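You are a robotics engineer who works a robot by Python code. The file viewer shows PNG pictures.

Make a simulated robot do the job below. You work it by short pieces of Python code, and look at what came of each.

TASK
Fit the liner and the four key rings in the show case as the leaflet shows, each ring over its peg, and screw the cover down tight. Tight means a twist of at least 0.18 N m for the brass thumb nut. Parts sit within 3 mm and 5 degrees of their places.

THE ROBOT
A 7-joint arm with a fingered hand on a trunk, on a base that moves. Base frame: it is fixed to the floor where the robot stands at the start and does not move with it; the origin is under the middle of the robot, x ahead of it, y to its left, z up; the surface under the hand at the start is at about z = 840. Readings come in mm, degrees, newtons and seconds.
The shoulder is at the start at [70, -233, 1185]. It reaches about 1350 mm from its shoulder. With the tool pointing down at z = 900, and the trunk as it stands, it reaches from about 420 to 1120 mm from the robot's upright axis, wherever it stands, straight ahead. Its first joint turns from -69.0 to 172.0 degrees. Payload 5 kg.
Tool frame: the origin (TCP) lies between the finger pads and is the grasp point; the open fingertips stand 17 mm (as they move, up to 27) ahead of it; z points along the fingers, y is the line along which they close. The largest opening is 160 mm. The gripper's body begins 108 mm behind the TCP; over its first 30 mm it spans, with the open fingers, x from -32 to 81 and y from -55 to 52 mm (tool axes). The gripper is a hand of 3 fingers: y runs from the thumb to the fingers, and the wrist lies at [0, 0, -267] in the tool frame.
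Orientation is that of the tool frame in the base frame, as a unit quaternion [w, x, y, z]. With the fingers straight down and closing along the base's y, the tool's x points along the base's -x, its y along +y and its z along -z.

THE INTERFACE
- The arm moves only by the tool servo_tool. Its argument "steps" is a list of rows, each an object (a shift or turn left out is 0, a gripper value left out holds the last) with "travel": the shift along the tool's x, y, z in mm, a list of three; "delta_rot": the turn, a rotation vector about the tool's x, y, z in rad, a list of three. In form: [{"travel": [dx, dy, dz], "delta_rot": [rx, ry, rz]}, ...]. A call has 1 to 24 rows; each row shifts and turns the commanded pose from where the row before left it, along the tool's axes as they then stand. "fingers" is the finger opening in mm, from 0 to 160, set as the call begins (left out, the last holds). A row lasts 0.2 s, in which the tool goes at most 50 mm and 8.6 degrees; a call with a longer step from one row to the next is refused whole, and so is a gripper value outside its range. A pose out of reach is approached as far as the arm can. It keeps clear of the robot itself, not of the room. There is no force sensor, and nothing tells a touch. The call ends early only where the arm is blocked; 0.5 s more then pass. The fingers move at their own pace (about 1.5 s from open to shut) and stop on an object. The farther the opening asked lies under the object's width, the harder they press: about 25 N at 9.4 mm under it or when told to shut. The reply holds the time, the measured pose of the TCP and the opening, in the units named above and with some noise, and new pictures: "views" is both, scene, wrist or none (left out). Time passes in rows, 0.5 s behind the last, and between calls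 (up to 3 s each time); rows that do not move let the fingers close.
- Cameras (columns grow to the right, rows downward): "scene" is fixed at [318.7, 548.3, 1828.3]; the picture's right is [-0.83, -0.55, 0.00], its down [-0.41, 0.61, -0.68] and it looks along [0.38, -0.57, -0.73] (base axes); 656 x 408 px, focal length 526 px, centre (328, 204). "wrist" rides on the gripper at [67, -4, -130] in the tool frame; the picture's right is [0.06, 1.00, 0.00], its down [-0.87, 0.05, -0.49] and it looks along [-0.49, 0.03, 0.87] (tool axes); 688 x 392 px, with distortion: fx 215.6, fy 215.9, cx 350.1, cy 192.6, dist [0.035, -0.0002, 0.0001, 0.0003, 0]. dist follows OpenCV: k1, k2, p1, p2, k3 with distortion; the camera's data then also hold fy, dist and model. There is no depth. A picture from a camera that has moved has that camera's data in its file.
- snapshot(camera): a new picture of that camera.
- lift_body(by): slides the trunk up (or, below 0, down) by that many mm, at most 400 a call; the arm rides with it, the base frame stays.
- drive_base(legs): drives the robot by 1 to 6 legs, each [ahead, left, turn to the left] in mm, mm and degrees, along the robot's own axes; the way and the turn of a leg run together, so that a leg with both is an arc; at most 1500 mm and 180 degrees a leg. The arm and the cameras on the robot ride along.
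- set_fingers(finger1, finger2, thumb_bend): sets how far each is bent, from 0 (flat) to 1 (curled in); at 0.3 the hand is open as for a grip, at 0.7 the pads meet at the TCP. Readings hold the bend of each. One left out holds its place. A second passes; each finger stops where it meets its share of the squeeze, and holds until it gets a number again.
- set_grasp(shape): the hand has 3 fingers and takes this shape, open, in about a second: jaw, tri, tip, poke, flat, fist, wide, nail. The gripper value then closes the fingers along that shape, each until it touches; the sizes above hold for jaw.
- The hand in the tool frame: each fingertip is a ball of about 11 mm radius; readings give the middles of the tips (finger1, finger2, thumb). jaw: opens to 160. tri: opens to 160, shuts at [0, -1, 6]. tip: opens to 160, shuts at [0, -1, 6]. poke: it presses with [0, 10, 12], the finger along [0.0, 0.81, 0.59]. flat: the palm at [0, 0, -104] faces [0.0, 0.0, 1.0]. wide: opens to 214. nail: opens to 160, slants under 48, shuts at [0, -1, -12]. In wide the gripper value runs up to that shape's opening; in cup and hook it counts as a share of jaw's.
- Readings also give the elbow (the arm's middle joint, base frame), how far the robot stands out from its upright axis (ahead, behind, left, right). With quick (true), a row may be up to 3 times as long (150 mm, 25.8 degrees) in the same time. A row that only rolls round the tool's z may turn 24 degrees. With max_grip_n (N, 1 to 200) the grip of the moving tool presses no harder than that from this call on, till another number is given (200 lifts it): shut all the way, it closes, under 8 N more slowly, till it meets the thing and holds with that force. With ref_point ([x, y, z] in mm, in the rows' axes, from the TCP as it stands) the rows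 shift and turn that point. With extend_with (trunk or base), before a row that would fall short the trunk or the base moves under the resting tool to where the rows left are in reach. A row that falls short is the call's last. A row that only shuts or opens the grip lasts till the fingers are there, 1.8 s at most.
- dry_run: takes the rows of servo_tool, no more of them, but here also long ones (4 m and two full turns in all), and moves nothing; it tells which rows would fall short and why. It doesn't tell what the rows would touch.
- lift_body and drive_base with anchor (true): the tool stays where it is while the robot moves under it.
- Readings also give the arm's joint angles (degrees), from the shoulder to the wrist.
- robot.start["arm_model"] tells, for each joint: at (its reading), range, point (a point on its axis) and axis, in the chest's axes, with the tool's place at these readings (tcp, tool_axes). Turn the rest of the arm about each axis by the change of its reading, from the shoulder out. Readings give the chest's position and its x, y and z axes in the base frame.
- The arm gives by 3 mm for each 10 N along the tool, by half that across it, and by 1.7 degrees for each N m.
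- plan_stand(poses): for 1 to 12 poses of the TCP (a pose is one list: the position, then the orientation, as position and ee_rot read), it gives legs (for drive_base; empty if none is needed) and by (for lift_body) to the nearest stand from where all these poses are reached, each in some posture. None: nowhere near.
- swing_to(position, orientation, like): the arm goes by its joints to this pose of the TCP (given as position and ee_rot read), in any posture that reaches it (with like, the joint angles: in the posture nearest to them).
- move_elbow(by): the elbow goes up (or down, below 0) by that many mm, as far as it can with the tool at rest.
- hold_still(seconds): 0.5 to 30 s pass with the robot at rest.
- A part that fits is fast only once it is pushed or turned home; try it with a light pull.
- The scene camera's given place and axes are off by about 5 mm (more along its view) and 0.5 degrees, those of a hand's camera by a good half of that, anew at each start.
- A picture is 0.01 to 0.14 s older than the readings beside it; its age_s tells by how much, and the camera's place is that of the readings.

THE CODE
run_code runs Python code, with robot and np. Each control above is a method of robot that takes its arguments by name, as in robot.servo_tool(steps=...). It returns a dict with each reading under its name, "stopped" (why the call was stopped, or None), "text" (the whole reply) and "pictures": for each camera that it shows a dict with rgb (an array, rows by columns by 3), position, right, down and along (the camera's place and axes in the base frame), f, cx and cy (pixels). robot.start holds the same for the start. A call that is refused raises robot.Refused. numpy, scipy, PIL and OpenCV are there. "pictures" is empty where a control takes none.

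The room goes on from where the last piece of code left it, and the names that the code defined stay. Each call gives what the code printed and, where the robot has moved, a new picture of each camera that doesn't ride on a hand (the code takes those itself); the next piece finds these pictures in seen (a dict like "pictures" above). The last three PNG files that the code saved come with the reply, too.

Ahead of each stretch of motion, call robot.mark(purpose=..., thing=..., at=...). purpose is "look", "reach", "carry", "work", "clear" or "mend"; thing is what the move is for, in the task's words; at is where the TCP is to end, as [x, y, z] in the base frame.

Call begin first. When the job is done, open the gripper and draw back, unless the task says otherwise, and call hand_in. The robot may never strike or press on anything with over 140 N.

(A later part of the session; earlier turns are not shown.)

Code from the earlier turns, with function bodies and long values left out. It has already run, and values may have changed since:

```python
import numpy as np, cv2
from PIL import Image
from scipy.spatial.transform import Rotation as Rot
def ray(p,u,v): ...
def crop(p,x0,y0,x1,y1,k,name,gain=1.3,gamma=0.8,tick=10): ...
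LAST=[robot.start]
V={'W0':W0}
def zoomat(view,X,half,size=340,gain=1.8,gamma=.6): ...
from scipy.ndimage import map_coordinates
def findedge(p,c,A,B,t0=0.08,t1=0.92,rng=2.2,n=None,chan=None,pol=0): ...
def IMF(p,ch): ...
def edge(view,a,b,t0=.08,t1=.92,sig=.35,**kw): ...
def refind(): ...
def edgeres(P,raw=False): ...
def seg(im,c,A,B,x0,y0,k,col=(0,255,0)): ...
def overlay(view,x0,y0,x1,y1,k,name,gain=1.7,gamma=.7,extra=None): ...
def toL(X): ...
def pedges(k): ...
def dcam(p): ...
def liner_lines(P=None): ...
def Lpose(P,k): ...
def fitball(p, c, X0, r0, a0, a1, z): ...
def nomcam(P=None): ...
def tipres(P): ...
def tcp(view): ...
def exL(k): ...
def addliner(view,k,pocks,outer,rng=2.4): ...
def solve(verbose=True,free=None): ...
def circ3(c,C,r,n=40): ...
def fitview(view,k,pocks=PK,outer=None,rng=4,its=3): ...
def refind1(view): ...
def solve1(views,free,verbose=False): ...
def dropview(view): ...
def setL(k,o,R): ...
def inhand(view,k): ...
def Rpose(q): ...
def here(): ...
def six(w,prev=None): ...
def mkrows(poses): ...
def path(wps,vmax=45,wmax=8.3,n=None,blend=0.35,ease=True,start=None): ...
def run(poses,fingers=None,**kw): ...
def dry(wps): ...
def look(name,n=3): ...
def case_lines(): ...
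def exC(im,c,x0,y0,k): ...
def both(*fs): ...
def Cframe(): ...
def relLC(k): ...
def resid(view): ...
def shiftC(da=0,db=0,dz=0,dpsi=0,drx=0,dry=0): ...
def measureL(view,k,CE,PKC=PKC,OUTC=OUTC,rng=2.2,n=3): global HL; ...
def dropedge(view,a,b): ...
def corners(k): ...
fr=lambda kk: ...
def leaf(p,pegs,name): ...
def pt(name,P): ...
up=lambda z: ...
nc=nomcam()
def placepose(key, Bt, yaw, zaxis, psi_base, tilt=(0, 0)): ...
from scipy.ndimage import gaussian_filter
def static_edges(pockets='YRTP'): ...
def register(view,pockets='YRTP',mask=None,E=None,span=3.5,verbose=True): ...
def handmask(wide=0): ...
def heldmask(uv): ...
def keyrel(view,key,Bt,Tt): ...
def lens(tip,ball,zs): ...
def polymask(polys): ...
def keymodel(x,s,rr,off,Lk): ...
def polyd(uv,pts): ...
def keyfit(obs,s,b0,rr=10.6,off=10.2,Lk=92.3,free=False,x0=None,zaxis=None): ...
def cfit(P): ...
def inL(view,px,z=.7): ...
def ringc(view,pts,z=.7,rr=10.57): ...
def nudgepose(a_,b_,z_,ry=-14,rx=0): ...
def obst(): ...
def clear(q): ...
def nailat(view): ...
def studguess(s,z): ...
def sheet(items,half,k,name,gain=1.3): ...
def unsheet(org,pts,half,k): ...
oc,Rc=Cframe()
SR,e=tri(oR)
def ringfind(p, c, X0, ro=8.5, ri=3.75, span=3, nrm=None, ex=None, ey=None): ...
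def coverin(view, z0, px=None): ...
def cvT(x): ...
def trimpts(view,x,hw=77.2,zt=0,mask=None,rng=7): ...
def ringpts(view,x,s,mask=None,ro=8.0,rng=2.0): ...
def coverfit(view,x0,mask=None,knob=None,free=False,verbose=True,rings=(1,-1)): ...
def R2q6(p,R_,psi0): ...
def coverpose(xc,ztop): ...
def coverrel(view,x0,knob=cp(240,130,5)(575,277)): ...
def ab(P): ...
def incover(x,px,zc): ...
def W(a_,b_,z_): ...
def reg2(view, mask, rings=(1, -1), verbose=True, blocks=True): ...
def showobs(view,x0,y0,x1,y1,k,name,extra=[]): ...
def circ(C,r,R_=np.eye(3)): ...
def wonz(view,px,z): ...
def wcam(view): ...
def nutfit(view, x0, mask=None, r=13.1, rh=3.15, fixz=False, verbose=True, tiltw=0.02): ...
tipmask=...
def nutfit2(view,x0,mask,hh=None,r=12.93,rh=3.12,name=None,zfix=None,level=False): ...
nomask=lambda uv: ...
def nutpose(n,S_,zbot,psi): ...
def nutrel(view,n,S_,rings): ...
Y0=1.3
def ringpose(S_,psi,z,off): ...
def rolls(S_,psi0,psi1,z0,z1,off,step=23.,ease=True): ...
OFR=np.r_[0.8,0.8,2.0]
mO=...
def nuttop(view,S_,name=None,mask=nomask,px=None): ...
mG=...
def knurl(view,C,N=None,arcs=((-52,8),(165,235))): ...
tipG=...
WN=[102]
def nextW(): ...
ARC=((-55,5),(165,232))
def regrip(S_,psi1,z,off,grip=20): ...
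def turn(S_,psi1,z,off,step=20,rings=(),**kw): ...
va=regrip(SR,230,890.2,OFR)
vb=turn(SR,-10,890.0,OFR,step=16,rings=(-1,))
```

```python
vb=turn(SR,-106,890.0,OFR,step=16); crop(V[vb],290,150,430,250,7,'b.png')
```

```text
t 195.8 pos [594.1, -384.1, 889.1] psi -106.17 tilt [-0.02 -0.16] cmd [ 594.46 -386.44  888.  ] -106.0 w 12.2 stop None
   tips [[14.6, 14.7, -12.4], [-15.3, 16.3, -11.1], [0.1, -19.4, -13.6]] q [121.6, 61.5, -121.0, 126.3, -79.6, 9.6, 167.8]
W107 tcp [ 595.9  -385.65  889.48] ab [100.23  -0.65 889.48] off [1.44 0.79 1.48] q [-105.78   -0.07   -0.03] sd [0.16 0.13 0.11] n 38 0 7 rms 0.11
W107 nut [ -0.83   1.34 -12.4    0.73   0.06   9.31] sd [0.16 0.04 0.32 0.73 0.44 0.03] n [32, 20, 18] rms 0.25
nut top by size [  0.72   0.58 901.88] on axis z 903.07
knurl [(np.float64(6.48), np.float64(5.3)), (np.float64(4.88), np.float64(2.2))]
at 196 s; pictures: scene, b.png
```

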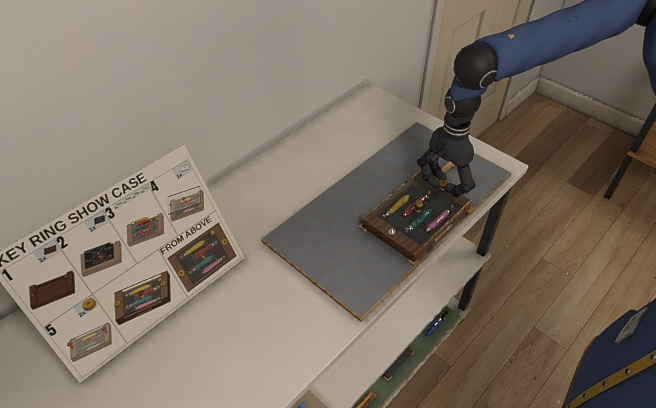

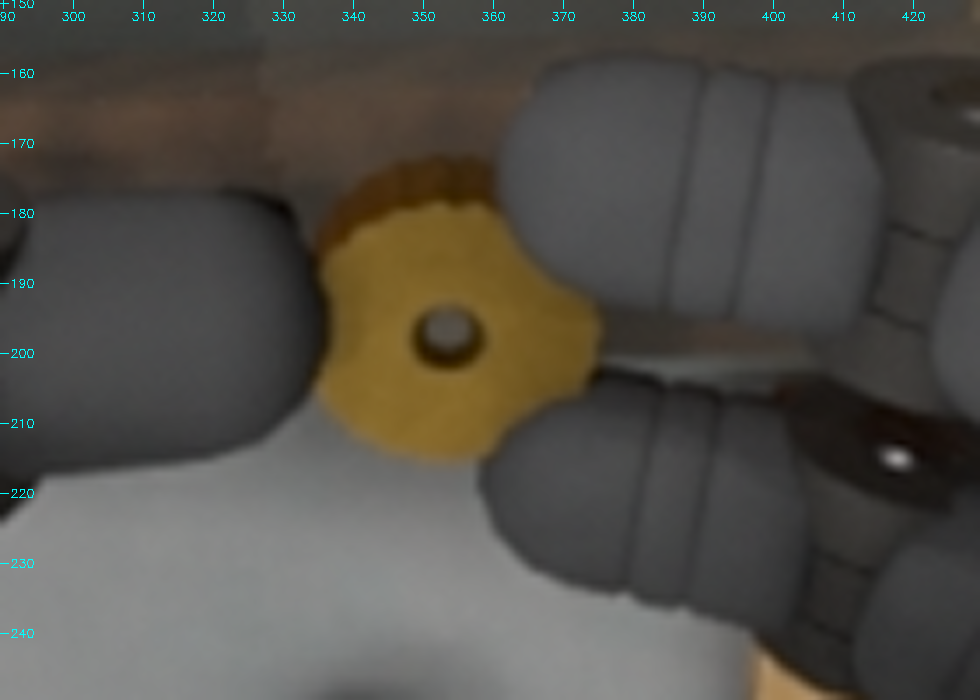

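```python
va=regrip(SR,230,890.2,OFR); crop(V[va],290,150,430,250,7,'a.png')
vb=turn(SR,86,890.0,OFR,step=16,rings=(-1,)); crop(V[vb],290,150,430,250,7,'b.png')
```

```text
t 200.7 pos [594.4, -384.4, 892.4] psi -129.84 tilt [-0.16 -0.2 ] cmd [ 594.72 -385.96  888.2 ] 230.0 w 29.7 stop None
   tips [[15.2, 25.3, -12.2], [-15.1, 26.6, -12.5], [0.2, -27.2, -12.9]] q [130.0, 58.5, -132.1, 126.5, -73.4, 11.6, -168.1]
t 202.0 pos [594.7, -384.8, 892.2] psi -130.10 tilt [-0.01 -0.26] cmd [ 594.72 -385.96  888.2 ] 230.0 w 15.5 stop None
   tips [[15.0, 18.3, -12.0], [-15.3, 16.5, -12.6], [0.3, -20.1, -14.4]] q [130.0, 58.5, -132.1, 126.5, -73.4, 11.5, -167.8]
W108 tcp [ 595.9  -386.18  891.87] ab [100.75  -0.55 891.87] off [ 1.19 -0.22  3.67] q [230.24  -0.11  -0.1 ] sd [0.12 0.16 0.14] n 40 0 8 rms 0.09
W108 nut [ -8.3    1.05   4.55  -0.53 -23.93   9.32] sd [0.47 0.13 0.84 2.58 1.3  0.05] n [47, 19, 21] rms 0.52
nut top by size [  8.02  -3.78 887.33] on axis z 902.60
knurl [(np.float64(-0.13), np.float64(2.8)), (np.float64(-5.7), np.float64(0.9))]
t 204.4 pos [596.7, -384.5, 892.5] psi 86.27 tilt [-0.49  0.02] cmd [ 597.01 -386.89  888.  ] 86.0 w 15.3 stop None
   tips [[15.0, 18.3, -12.0], [-15.3, 16.5, -12.6], [0.3, -20.1, -14.4]] q [126.0, 60.0, -126.8, 125.8, -76.5, 11.0, -24.7]
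W109 tcp [ 597.28 -385.74  890.82] ab [100.09   0.73 890.82] off [0.27 1.14 2.82] q [86.55 -0.19 -0.22] sd [0.34 0.27 0.42] n 37 18 84 rms 0.09
W109 nut [  0.32   0.71 -10.89   0.18  -0.05   9.32] sd [0.31 0.06 0.54 0.87 0.65 0.03] n [43, 20, 2] rms 0.28
nut top by size [  0.05   0.09 901.7 ] on axis z 901.58
knurl [(np.float64(-1.11), np.float64(8.8)), (np.float64(-1.78), np.float64(8.2))]
at 204 s; pictures: scene, a.png, b.png
```

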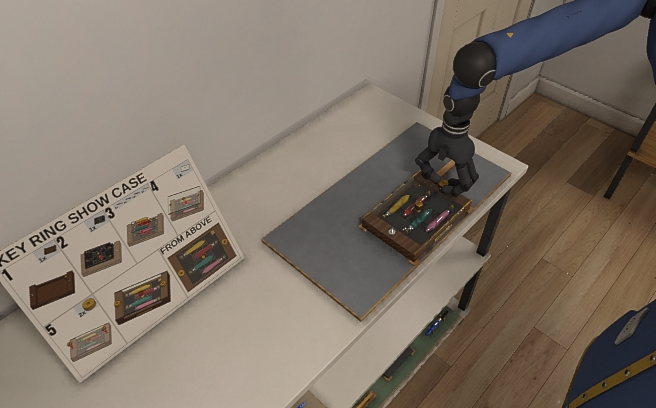

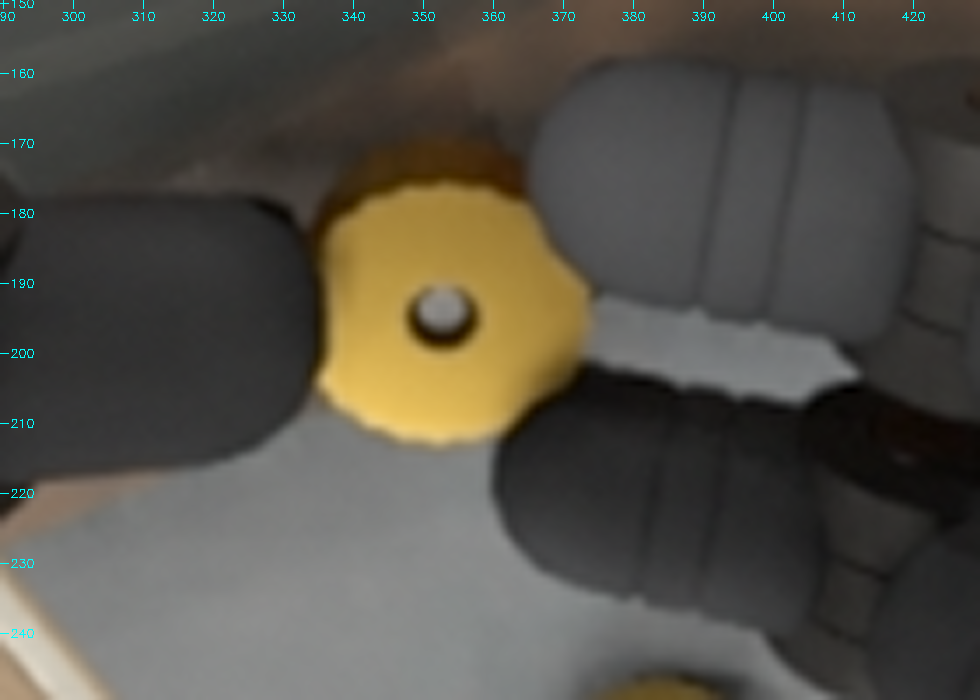

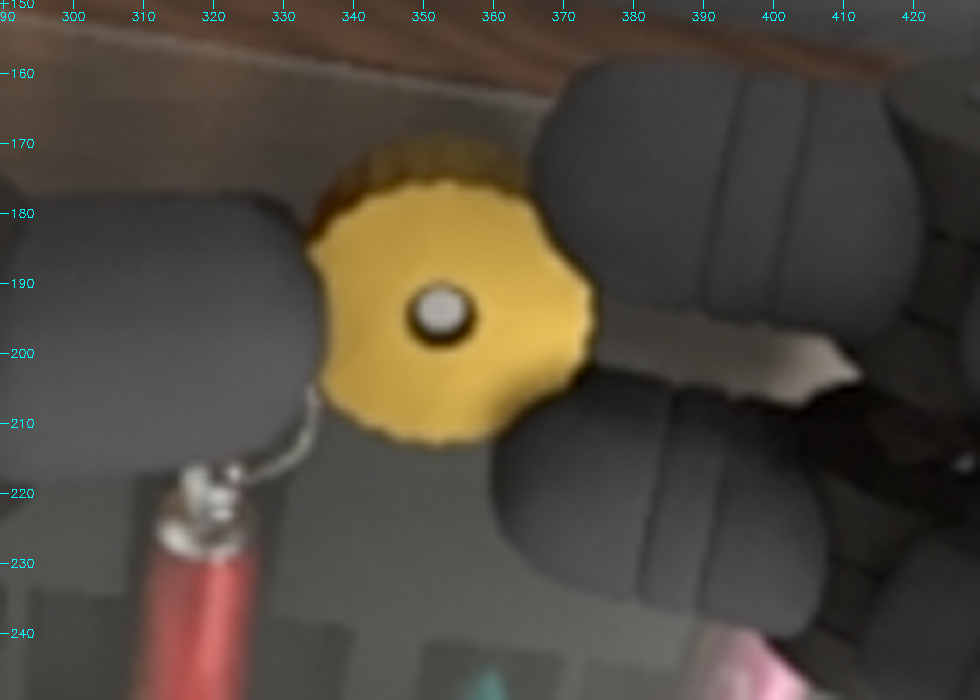

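```python
def holepx(view):
    im=V[view]['rgb'].astype(float); g=gaussian_filter(im[...,0]+im[...,1]-2*im[...,2],.6); best=(-1e9,0,0); t=np.linspace(0,2*np.pi,24,endpoint=False)
    for u in np.arange(346,360,.5):
        for v in np.arange(184,206,.5):
            s=np.mean(map_coordinates(g,[v+6.5*np.sin(t),u+7*np.cos(t)],order=1)-map_coordinates(g,[v+3.2*np.sin(t),u+3.6*np.cos(t)],order=1))
            if s>best[0]: best=(s,u,v)
    return best[1:]
def nuttop(view,S_,name=None,mask=nomask,px=None):
    p_,R_=V[view]['pose']; px=holepx(view); c0=nc['position']; d=ray(nc,*px); x0=np.r_[c0+d*(-.2-c0[0])/d[0],0,0]
    x=nutfit2(view,x0,mask,name=name); top=p_+R_@x[:3]
    o_=p_+R_@nc['position']; d=top-o_; t=((S_-o_)[:2]@d[:2])/(d[:2]@d[:2]); print('nut top by size',(Rc.T@(top-np.r_[S_[:2],0])).round(2),'on axis z %.2f'%(o_+t*d)[2]); return x
for v_ in('W108','W109'):
    n_=nuttop(v_,SR,mask=tipmask); print(knurl(v_,n_[:3],24,arcs=ARC))
```

```text
W108 nut [  0.18   0.79 -10.8    0.06   0.23   9.32] sd [0.12 0.04 0.23 0.6  0.29 0.02] n [41, 20, 20] rms 0.21
nut top by size [  0.5    0.2  902.67] on axis z 903.30
[(np.float64(-1.68), np.float64(8.2)), (np.float64(-2.31), np.float64(10.1))]
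W109 nut [  0.48   0.67 -11.18  -0.23   0.25   9.32] sd [0.14 0.04 0.27 0.72 0.37 0.03] n [41, 20, 20] rms 0.25
nut top by size [  0.21   0.14 902.  ] on axis z 901.61
[(np.float64(-0.96), np.float64(8.7)), (np.float64(-1.88), np.float64(8.2))]
at 204 s; pictures: none, as the robot has not moved
```

```python
vb=turn(SR,-10,888.8,OFR,step=16,rings=(-1,)); crop(V[vb],290,150,430,250,7,'b.png')
```

```text
t 206.1 pos [595.9, -386.8, 891.0] psi -9.87 tilt [0.14 0.33] cmd [ 595.49 -388.08  886.8 ] -10.0 w 15.6 stop None
   tips [[15.0, 18.3, -12.0], [-15.3, 16.5, -12.6], [0.3, -20.1, -14.4]] q [124.2, 61.2, -124.4, 126.0, -77.6, 10.3, 70.9]
W110 tcp [ 598.1  -386.62  891.27] ab [100.81   1.69 891.27] off [2.61 1.45 4.47] q [-9.33 -0.16 -0.  ] sd [0.04 0.05 0.12] n 53 21 60 rms 0.15
W110 nut [ -0.08   0.69 -10.4    0.9   -0.19   9.32] sd [0.12 0.04 0.23 0.62 0.31 0.02] n [43, 20, 19] rms 0.22
nut top by size [ -0.32   1.75 901.67] on axis z 904.71
knurl [(np.float64(-1.72), np.float64(4.9)), (np.float64(-1.57), np.float64(4.8))]
at 206 s; pictures: scene, b.png
```

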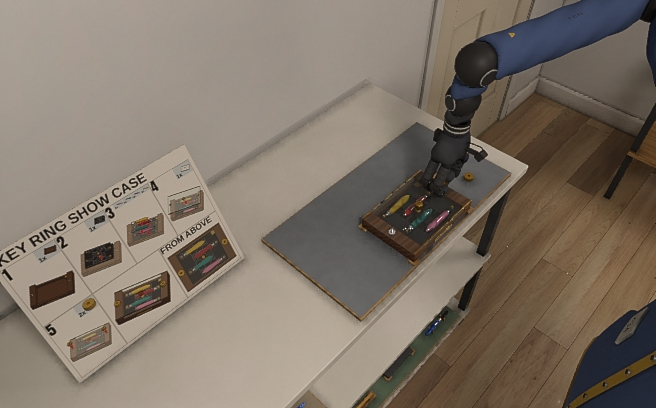

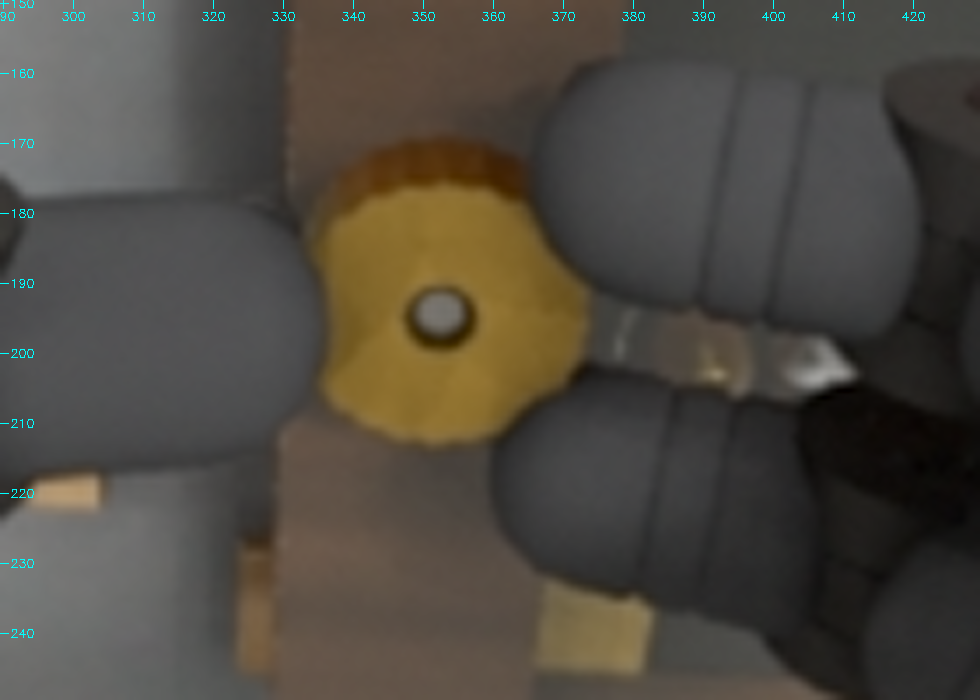

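```python
vb=turn(SR,-106,888.8,OFR,step=16); crop(V[vb],290,150,430,250,7,'b.png')
```

```text
t 207.8 pos [594.6, -384.4, 890.4] psi -105.69 tilt [0.41 0.02] cmd [ 594.46 -386.44  886.8 ] -106.0 w 15.6 stop None
   tips [[15.0, 18.3, -12.0], [-15.3, 16.5, -12.6], [0.3, -20.1, -14.4]] q [122.0, 61.7, -121.4, 126.3, -79.2, 9.6, 167.3]
W111 tcp [ 596.28 -386.43  890.6 ] ab [100.93  -0.14 890.6 ] off [1.82 0.01 3.8 ] q [-105.39   -0.29    0.22] sd [0.16 0.12 0.11] n 38 0 10 rms 0.10
W111 nut [ -0.25   0.79 -10.14   1.41  -0.41   9.32] sd [0.13 0.04 0.27 0.65 0.36 0.02] n [35, 20, 19] rms 0.23
nut top by size [  0.83   0.56 900.74] on axis z 902.17
knurl [(np.float64(-1.82), np.float64(3.7)), (np.float64(-0.92), np.float64(2.9))]
at 208 s; pictures: scene, b.png
```

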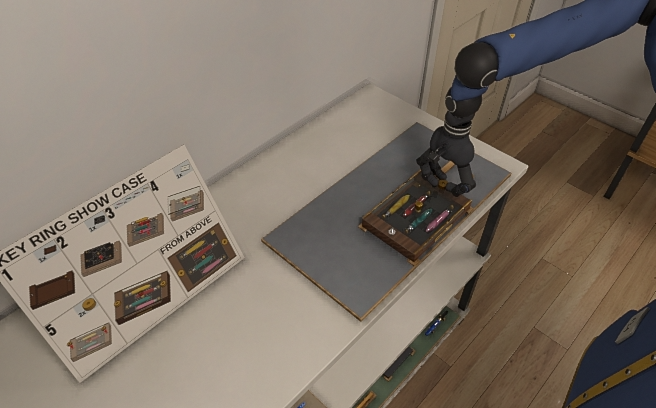

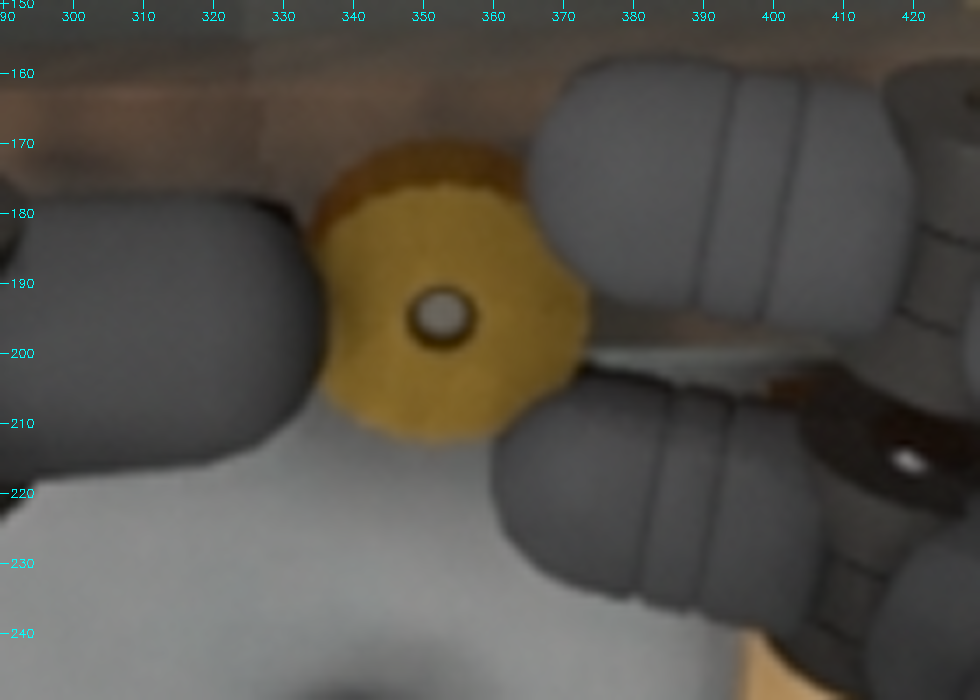

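```python
def regrip(S_,psi1,ztgt,off,grip=20,rings=()):
    h=here(); z=h[2]+off[2]
    r=run([h]+rolls(S_,h[3],psi1,z,z+.8,off,step=23.5),fingers=29,max_grip_n=25)
    v_=nextW(); look(v_,3); p_,R_=reg2(v_,mO,rings=rings); dz=ztgt-p_[2]; print('dz %.2f'%dz)
    rows=[up(dz),up(dz)] if abs(dz)>.6 else [here()]
    r=run(rows,fingers=0,max_grip_n=grip)
    if r['width']>19: r=run([here()])
    v_=nextW(); look(v_,4); reg2(v_,mG,rings=rings); n_=nuttop(v_,S_,mask=tipmask); print('knurl',knurl(v_,n_[:3],24,arcs=ARC)); return v_
def turn(S_,psi1,dz,off,step=20,rings=(),**kw):
    h=here(); z=h[2]+off[2]; r=run(rolls(S_,h[3],psi1,z,z+dz,off,step=step),**kw)
    v_=nextW(); look(v_,4); reg2(v_,mG,rings=rings); n_=nuttop(v_,S_,mask=tipmask); print('knurl',knurl(v_,n_[:3],24,arcs=ARC)); return v_
OFR=np.r_[1.3,0.7,2.0]
va=regrip(SR,230,889.3,OFR); crop(V[va],290,150,430,250,7,'a.png')
vb=turn(SR,86,-.3,OFR,step=18,rings=(-1,)); crop(V[vb],290,150,430,250,7,'b.png')
```

```text
t 212.7 pos [591.9, -383.6, 891.3] psi -129.95 tilt [-0.15  0.06] cmd [ 594.22 -385.86  887.6 ] 230.0 w 28.7 stop None
   tips [[14.8, 25.3, -11.4], [-15.4, 24.8, -11.7], [-0.1, -26.2, -13.2]] q [129.9, 58.7, -132.0, 126.6, -73.4, 11.6, -168.0]
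W112 tcp [ 594.36 -385.42  890.83] ab [100.27  -2.2  890.83] off [0.15 0.44 3.23] q [230.4    0.09  -0.01] sd [0.12 0.16 0.15] n 37 0 10 rms 0.10
dz -1.53
t 213.6 pos [593.7, -384.1, 889.2] psi -130.10 tilt [-0.15  0.06] cmd [ 594.22 -385.86  886.07] 230.0 w 17.5 stop None
   tips [[15.0, 17.9, -11.4], [-15.1, 18.2, -11.1], [-0.2, -21.9, -13.9]] q [129.7, 58.6, -132.0, 126.4, -73.3, 11.5, -167.7]
W113 tcp [ 595.61 -385.42  889.31] ab [100.06  -0.97 889.31] off [1.39 0.44 3.23] q [230.14   0.13  -0.02] sd [0.11 0.16 0.14] n 39 0 8 rms 0.10
W113 nut [ -0.08   1.43 -12.59   0.65   0.19   9.32] sd [0.13 0.04 0.26 0.63 0.32 0.02] n [42, 20, 19] rms 0.23
nut top by size [  0.38   0.24 901.89] on axis z 902.31
knurl [(np.float64(4.48), np.float64(10.3)), (np.float64(3.82), np.float64(10.2))]
t 215.9 pos [596.7, -384.5, 889.0] psi 86.03 tilt [-0.16  0.01] cmd [ 596.51 -386.79  885.77] 86.0 w 13.5 stop None
   tips [[14.6, 16.3, -11.1], [-15.0, 14.9, -11.8], [0.0, -21.3, -14.1]] q [126.2, 59.9, -127.5, 126.0, -75.9, 10.7, -24.4]
W114 tcp [ 597.15 -385.59  887.92] ab [ 99.96   0.57 887.92] off [0.64 1.2  2.15] q [86.31 -0.03 -0.25] sd [0.33 0.27 0.42] n 37 18 81 rms 0.09
W114 nut [  0.36   0.69 -12.77  -0.24   0.27   9.32] sd [0.16 0.04 0.31 0.7  0.37 0.02] n [42, 20, 18] rms 0.24
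nut top by size [ -0.03  -0.07 900.68] on axis z 900.75
knurl [(np.float64(2.98), np.float64(8.1)), (np.float64(2.92), np.float64(7.6))]
at 216 s; pictures: scene, a.png, b.png
```

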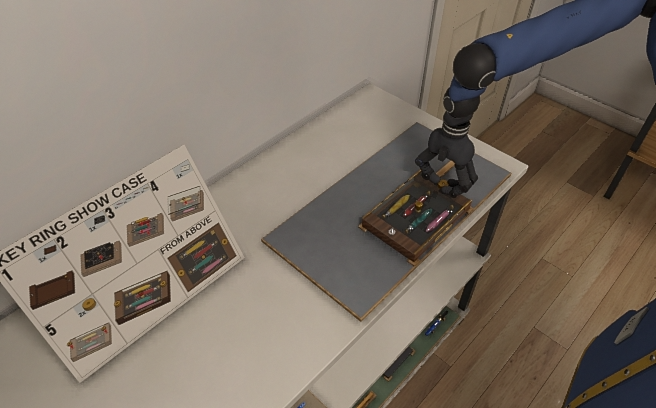

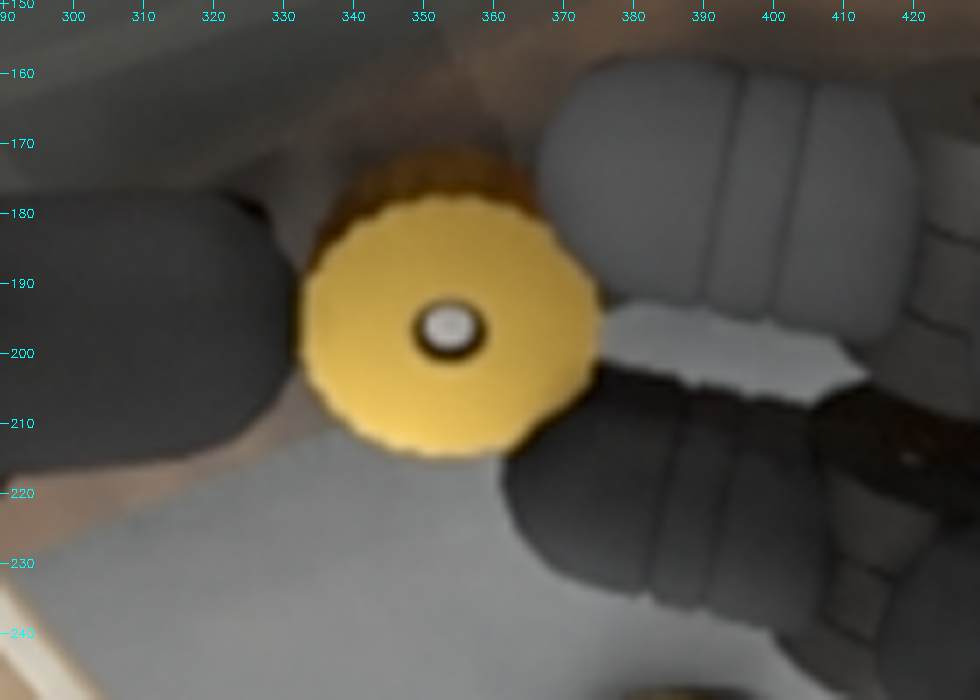

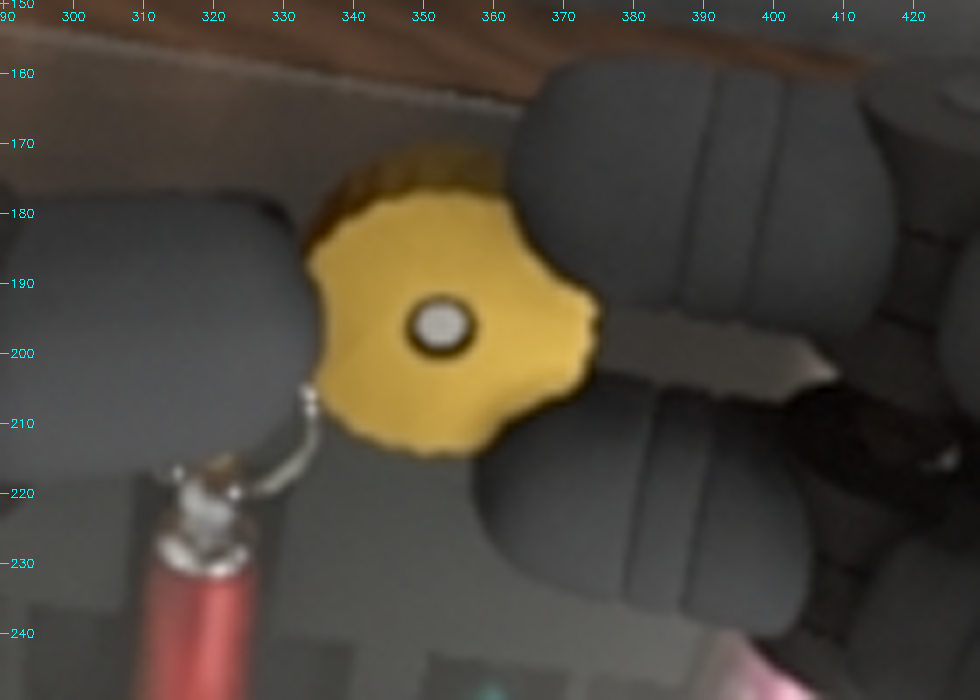

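```python
vb=turn(SR,-10,0,OFR,step=18,rings=(-1,)); crop(V[vb],290,150,430,250,7,'b.png')
```

```text
t 217.8 pos [590.9, -385.6, 888.1] psi -9.98 tilt [0.12 0.1 ] cmd [ 594.99 -387.98  885.77] -10.0 w 12.3 stop None
   tips [[15.0, 8.9, -14.9], [-15.1, 18.7, -10.9], [0.4, -19.1, -14.2]] q [123.8, 61.3, -124.0, 126.5, -77.9, 9.9, 71.5]
W115 tcp [ 593.48 -386.86  888.96] ab [101.84  -2.83 888.96] off [-1.51  1.12  3.19] q [-9.61  0.08 -0.05] sd [0.04 0.05 0.13] n 54 22 64 rms 0.16
W115 nut [ -4.13   1.69 -13.     0.59   0.25   9.31] sd [0.24 0.05 0.43 0.84 0.51 0.02] n [33, 20, 10] rms 0.23
nut top by size [ -0.36   1.27 901.96] on axis z 904.01
knurl [(np.float64(5.32), np.float64(1.7)), (np.float64(-6.42), np.float64(5.4))]
at 218 s; pictures: scene, b.png
```

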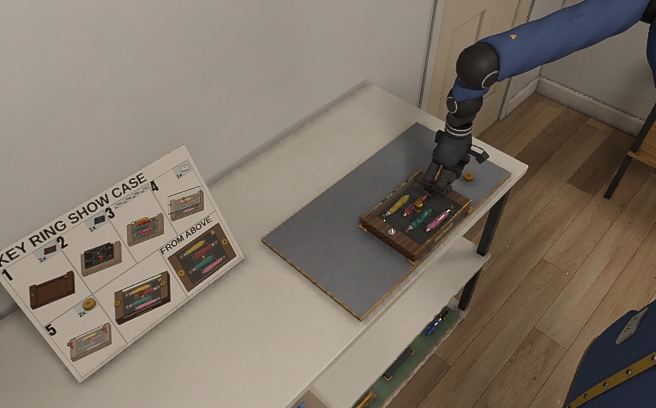

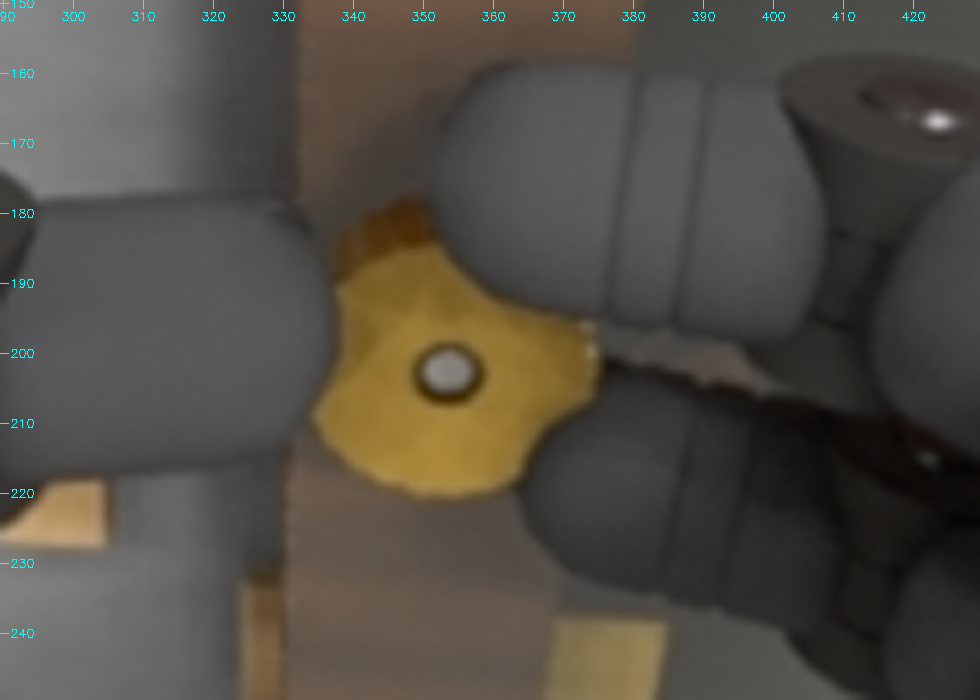

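```python
look('W115b',8); V['W115b']['cmd']=here(); p1,R1=reg2('W115b',mG,rings=(-1,))
print(LAST[-1]['text'])
r=run([here()],fingers=29)
v_=nextW(); look(v_,8); p2,R2=reg2(v_,mO,rings=(-1,)); n_=nuttop(v_,SR,name='a.png'); print(knurl(v_,n_[:3],24,arcs=((0,360),)))
print('spring back',R2.T@(p2-p1),np.degrees(Rot.from_matrix(R1.T@R2).as_rotvec()))
crop(V[v_],0,0,688,392,2,'b.png',tick=20)
```

```text
W115b tcp [ 593.48 -386.86  888.97] ab [101.84  -2.83 888.97] off [-1.51  1.12  3.19] q [-9.62  0.07 -0.04] sd [0.04 0.05 0.13] n 54 21 64 rms 0.16
t: 217.8
position: [590.9, -385.6, 888.1]
ee_rot: [0.001, 0.087, 0.996, 0.001]
width: 12.3
shape: nail
bend: [0.75, 0.71, 0.57]
fingertips: [[15.0, 8.9, -14.9], [-15.1, 18.7, -10.9], [0.4, -19.1, -14.2]]
joint angles: [123.8, 61.3, -124.0, 126.5, -77.9, 9.9, 71.5]
elbow: [324.8, -710.0, 1332.9]
joints allow a turn about the tool's z of: [100.0, -240.0]
trunk travel left (down, up): [-575.0, 365.0]
robot x, y, heading: [-0.5, 4.0, -0.2]
stands out: [648.0, 280.0, 280.0, 812.0]
chest position: [3.9, -5.9, 1186.1]
chest axes: [[1.0, -0.0001, -0.0028], [0.0001, 1.0, 0.0055], [0.0028, -0.0055, 1.0]]
t 219.2 pos [593.6, -384.3, 888.9] psi -9.87 tilt [0.12 0.1 ] cmd [ 594.99 -387.98  885.77] -10.0 w 29.3 stop None
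   tips [[14.4, 25.0, -11.6], [-15.0, 24.4, -12.7], [-0.5, -26.2, -12.5]] q [123.8, 61.1, -124.0, 126.4, -77.8, 10.0, 71.5]
W116 tcp [ 595.66 -385.29  889.09] ab [ 99.92  -0.95 889.09] off [0.67 2.68 3.32] q [-9.55  0.07 -0.09] sd [0.04 0.05 0.13] n 56 21 58 rms 0.14
W116 nut [ -2.59  -0.31 -12.2   -0.08  -0.14   9.31] sd [0.07 0.02 0.14 0.29 0.22 0.02] n [90, 20, 23] rms 0.18
nut top by size [ -0.27   1.61 901.3 ] on axis z 903.94
[(np.float64(-7.09), np.float64(5.2))]
spring back [-1.89  1.91 -0.12] [-0.01 -0.05 -0.06]
at 219 s; pictures: scene, a.png, b.png
```

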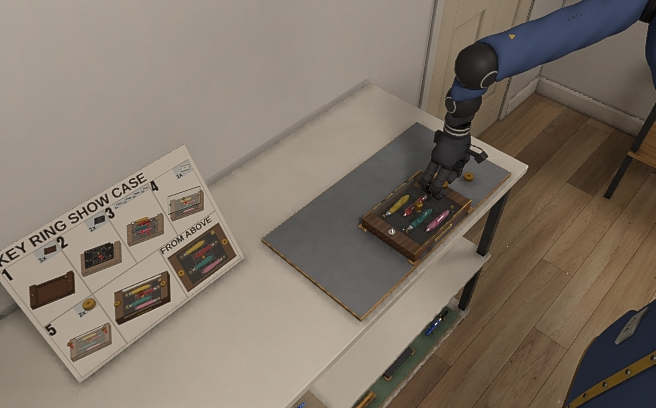

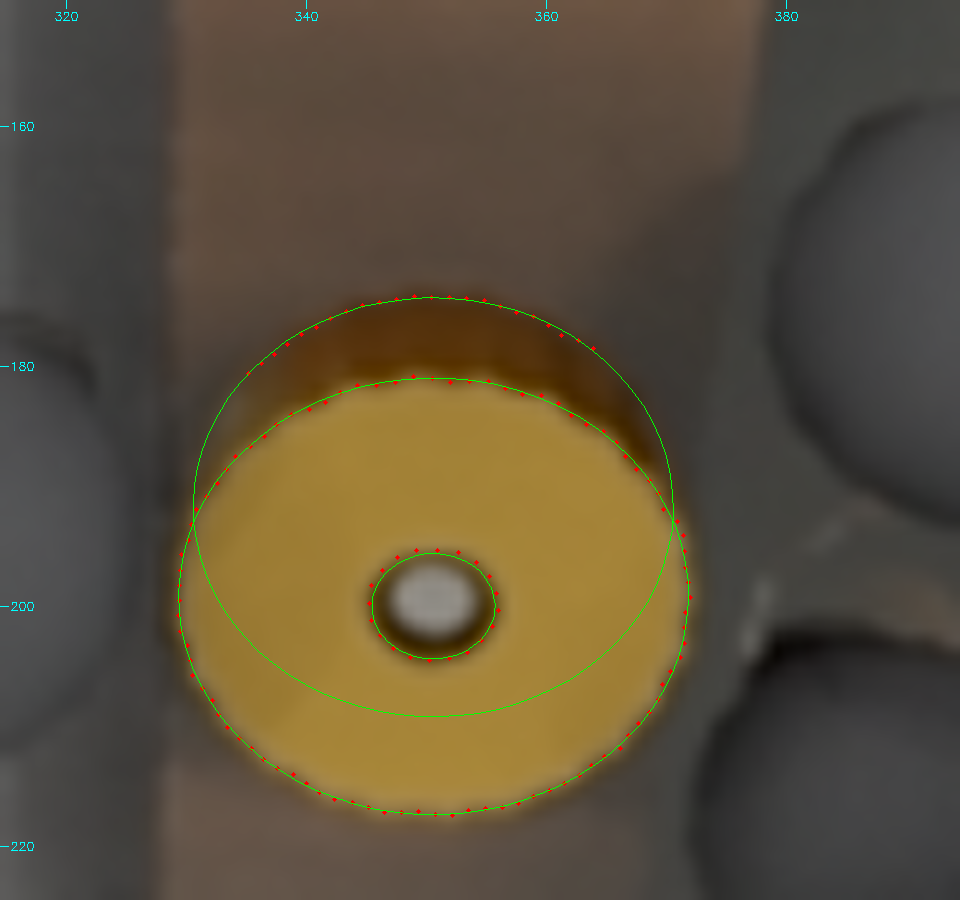

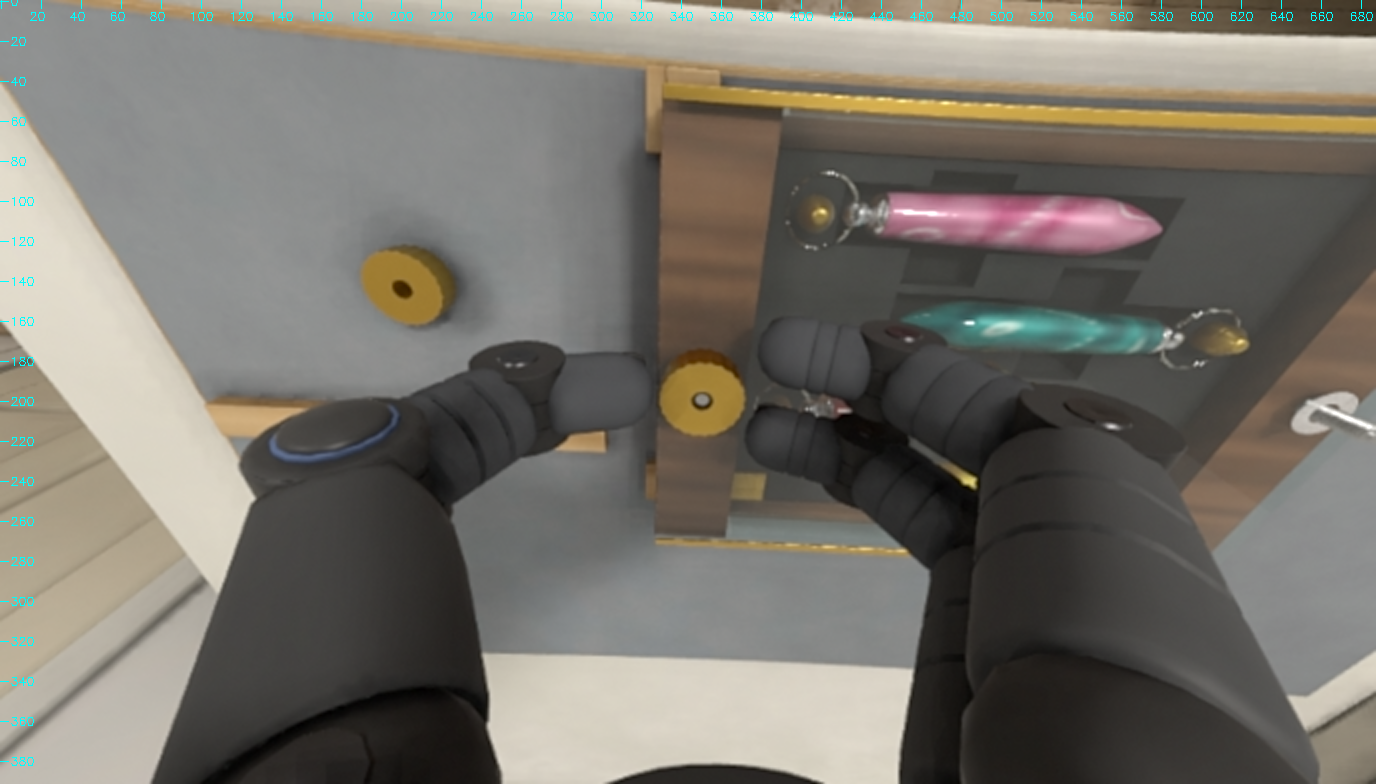

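```python
def state(S_,rings,mask=None,n=6,tm=None):
    v_=nextW(); look(v_,n); p_,R_=reg2(v_,mask or mG,rings=rings); n_=nuttop(v_,S_,mask=tm or tipmask); k=knurl(v_,n_[:3],24,arcs=ARC); psi=R2q6(p_,R_,here()[3])[3]
    ph=np.degrees(np.angle(sum(a_*np.exp(1j*np.radians(24*f_)) for f_,a_ in k)))/24
    print('  knurl',k,'phase in hand %.2f'%ph,'| nut angle (cw, mod 15) %.2f'%((ph-psi)%15),'| lag %.2f'%(psi-here()[3])); return v_
print('before: nut angle %.2f'%((-7.09+9.55)%15))
h=here(); q=h+np.r_[Rpose(h)@[-2.0,-1.4,0],0,0,0]
r=run([q,q],fingers=0,max_grip_n=20)
r=run([here()])
va=state(SR,(-1,)); crop(V[va],290,150,430,250,7,'a.png')
def about(dpsi,dz=0):
    h=here(); C=h[:3]+Rpose(h)@[0,Y0,0]; q=h+[0,0,0,dpsi,0,0]; q[:3]=C-Rpose(q)@[0,Y0,0]+[0,0,dz]; return q
r=run([about(-4),about(-8)])
vb=state(SR,(-1,)); crop(V[vb],290,150,430,250,7,'b.png')
```

```text
before: nut angle 2.46
t 220.1 pos [594.9, -387.5, 889.8] psi -9.87 tilt [ 0.11 -0.01] cmd [ 596.71 -389.7   885.77] -10.0 w 17.1 stop None
   tips [[14.7, 19.2, -11.0], [-15.1, 19.7, -11.7], [-0.6, -20.0, -12.8]] q [123.8, 61.3, -124.0, 126.1, -78.0, 10.0, 71.0]
t 220.6 pos [594.8, -387.3, 888.3] psi -9.87 tilt [ 0.11 -0.01] cmd [ 596.71 -389.7   885.77] -10.0 w 16.0 stop None
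   tips [[14.4, 16.7, -12.3], [-14.8, 18.4, -11.7], [0.3, -20.2, -14.4]] q [123.7, 61.3, -124.0, 126.0, -77.9, 9.9, 71.0]
W117 tcp [ 597.14 -388.18  888.81] ab [102.51   1.01 888.81] off [0.43 1.53 3.04] q [-9.54  0.12 -0.09] sd [0.04 0.05 0.12] n 51 21 62 rms 0.20
W117 nut [ -0.6    2.26 -12.45   0.24  -0.08   9.31] sd [0.14 0.04 0.28 0.69 0.34 0.02] n [41, 20, 18] rms 0.23
nut top by size [ -0.25   1.56 901.25] on axis z 903.88
  knurl [(np.float64(7.36), np.float64(5.0)), (np.float64(-7.25), np.float64(4.9))] phase in hand -7.45 | nut angle (cw, mod 15) 2.09 | lag 0.46
t 221.4 pos [594.8, -387.3, 888.5] psi -18.06 tilt [0.13 0.1 ] cmd [ 596.54 -389.66  885.77] -18.0 w 14.9 stop None
   tips [[14.4, 16.7, -12.3], [-15.3, 17.3, -12.3], [0.1, -19.1, -14.3]] q [124.4, 61.1, -124.8, 126.0, -77.6, 10.2, 79.2]
W118 tcp [ 597.1  -388.25  888.95] ab [102.58   0.98 888.95] off [0.56 1.41 3.18] q [-17.79   0.08  -0.2 ] sd [0.05 0.05 0.13] n 49 0 54 rms 0.11
W118 nut [ -0.38   2.3  -11.86   0.12  -0.36   9.32] sd [0.13 0.04 0.26 0.66 0.32 0.02] n [40, 20, 18] rms 0.22
nut top by size [ -0.14   1.62 900.8 ] on axis z 903.51
  knurl [(np.float64(-0.71), np.float64(5.3)), (np.float64(-0.16), np.float64(5.7))] phase in hand -0.42 | nut angle (cw, mod 15) 2.36 | lag 0.21
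at 221 s; pictures: scene, a.png, b.png
```

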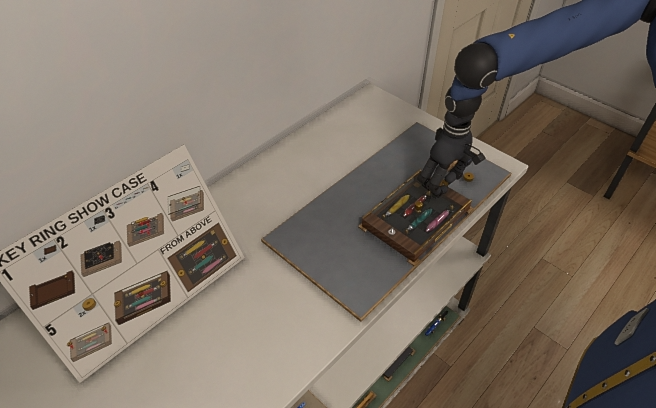

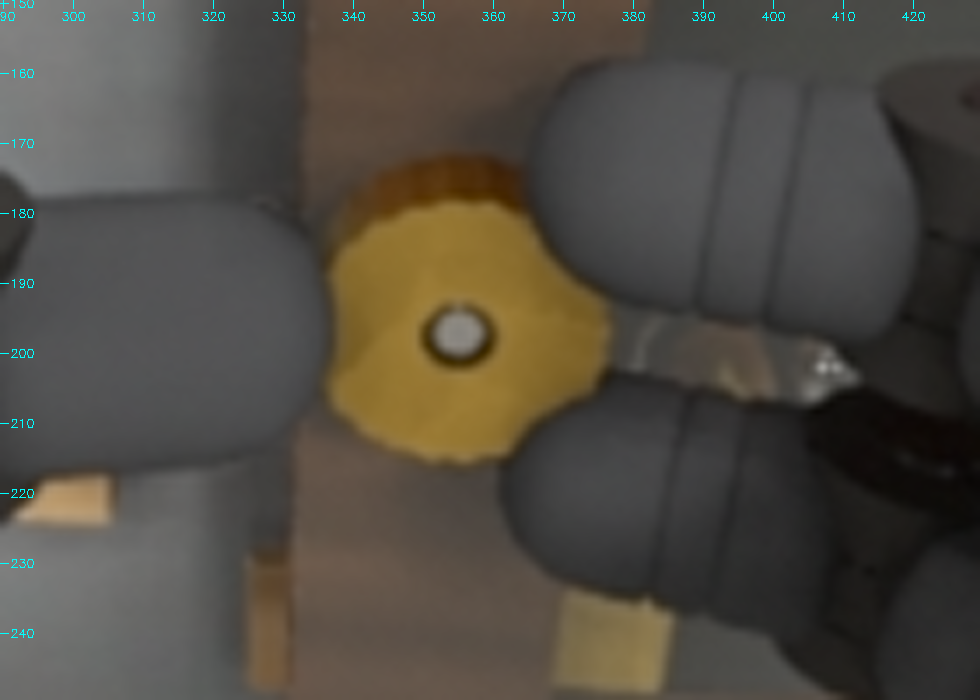

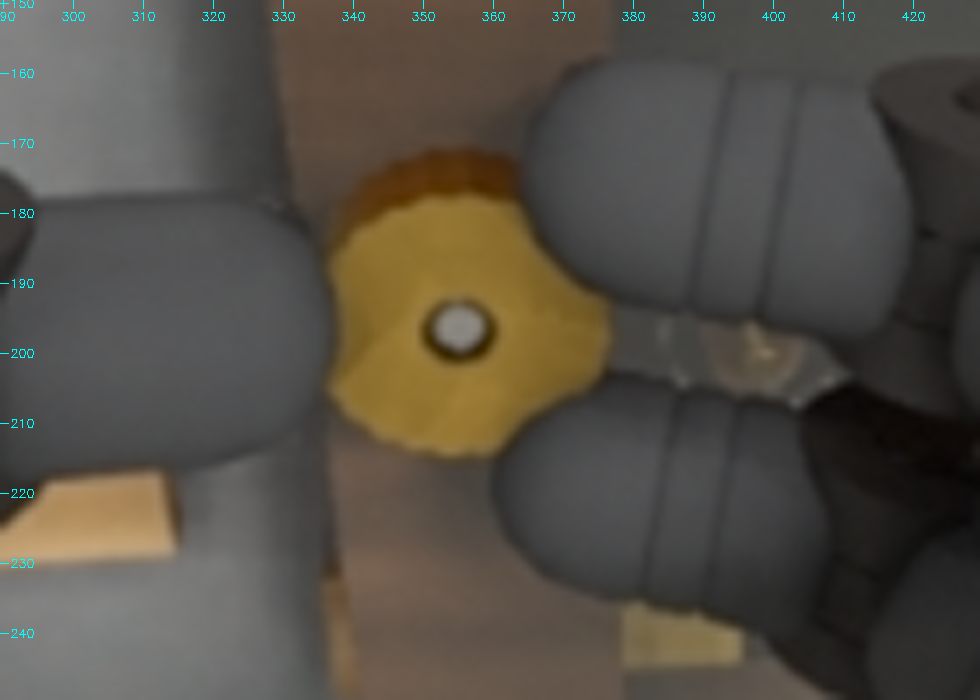

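```python
def relpose(va,vb,mask):
    # rigid shift of the hand between two pictures from dense matching of the static scene (cover plane region)
    p1,R1=V[va]['pose']; p2,R2=V[vb]['pose']; print('spring back',(R2.T@(p2-p1)).round(2),np.degrees(Rot.from_matrix(R1.T@R2).as_rotvec()).round(3))
print(LAST[-1]['joint angles'],LAST[-1]['ee_rot'])
va=state(SR,(),n=10)
r=run([here()],fingers=29)
vb=state(SR,(),mask=mO,n=10,tm=nomask); relpose(va,vb,mO)
A_=V[va]['rgb'].astype(float); B_=V[vb]['rgb'].astype(float)
Image.fromarray(cv2.resize(np.clip(128+(B_-A_)*3,0,255).astype(np.uint8),None,fx=2,fy=2)).save('a.png')
```

```text
[124.4, 61.1, -124.8, 126.0, -77.6, 10.2, 79.2] [0.001, 0.157, 0.988, 0.001]
W119 tcp [ 597.1  -388.25  888.95] ab [102.58   0.98 888.95] off [0.56 1.41 3.17] q [-17.79   0.08  -0.2 ] sd [0.05 0.05 0.13] n 49 0 54 rms 0.11
W119 nut [ -0.38   2.31 -11.86  -0.02  -0.38   9.32] sd [0.13 0.04 0.26 0.67 0.33 0.02] n [40, 20, 18] rms 0.22
nut top by size [ -0.14   1.62 900.8 ] on axis z 903.50
  knurl [(np.float64(-0.71), np.float64(4.7)), (np.float64(-0.09), np.float64(5.4))] phase in hand -0.38 | nut angle (cw, mod 15) 2.41 | lag 0.21
t 222.6 pos [594.1, -387.8, 890.1] psi -18.17 tilt [0.02 0.11] cmd [ 596.54 -389.66  885.77] -18.0 w 29.1 stop None
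   tips [[15.1, 24.3, -11.6], [-15.3, 25.2, -11.8], [0.0, -27.0, -14.6]] q [124.5, 61.1, -124.7, 125.9, -77.7, 10.3, 79.1]
W120 tcp [ 597.53 -388.53  889.65] ab [102.79   1.46 889.65] off [1.   1.13 3.87] q [-17.85   0.01  -0.09] sd [0.05 0.05 0.12] n 47 0 56 rms 0.10
W120 nut [  0.18   2.44 -11.25  -0.14  -0.43   9.31] sd [0.08 0.02 0.15 0.35 0.25 0.02] n [90, 20, 23] rms 0.21
nut top by size [ -0.12   1.58 900.9 ] on axis z 903.59
  knurl [(np.float64(-0.18), np.float64(6.1)), (np.float64(-0.34), np.float64(3.4))] phase in hand -0.24 | nut angle (cw, mod 15) 2.62 | lag 0.15
spring back [-0.5  -0.14 -0.7 ] [-0.07  0.12  0.06]
at 223 s; pictures: scene, a.png
```

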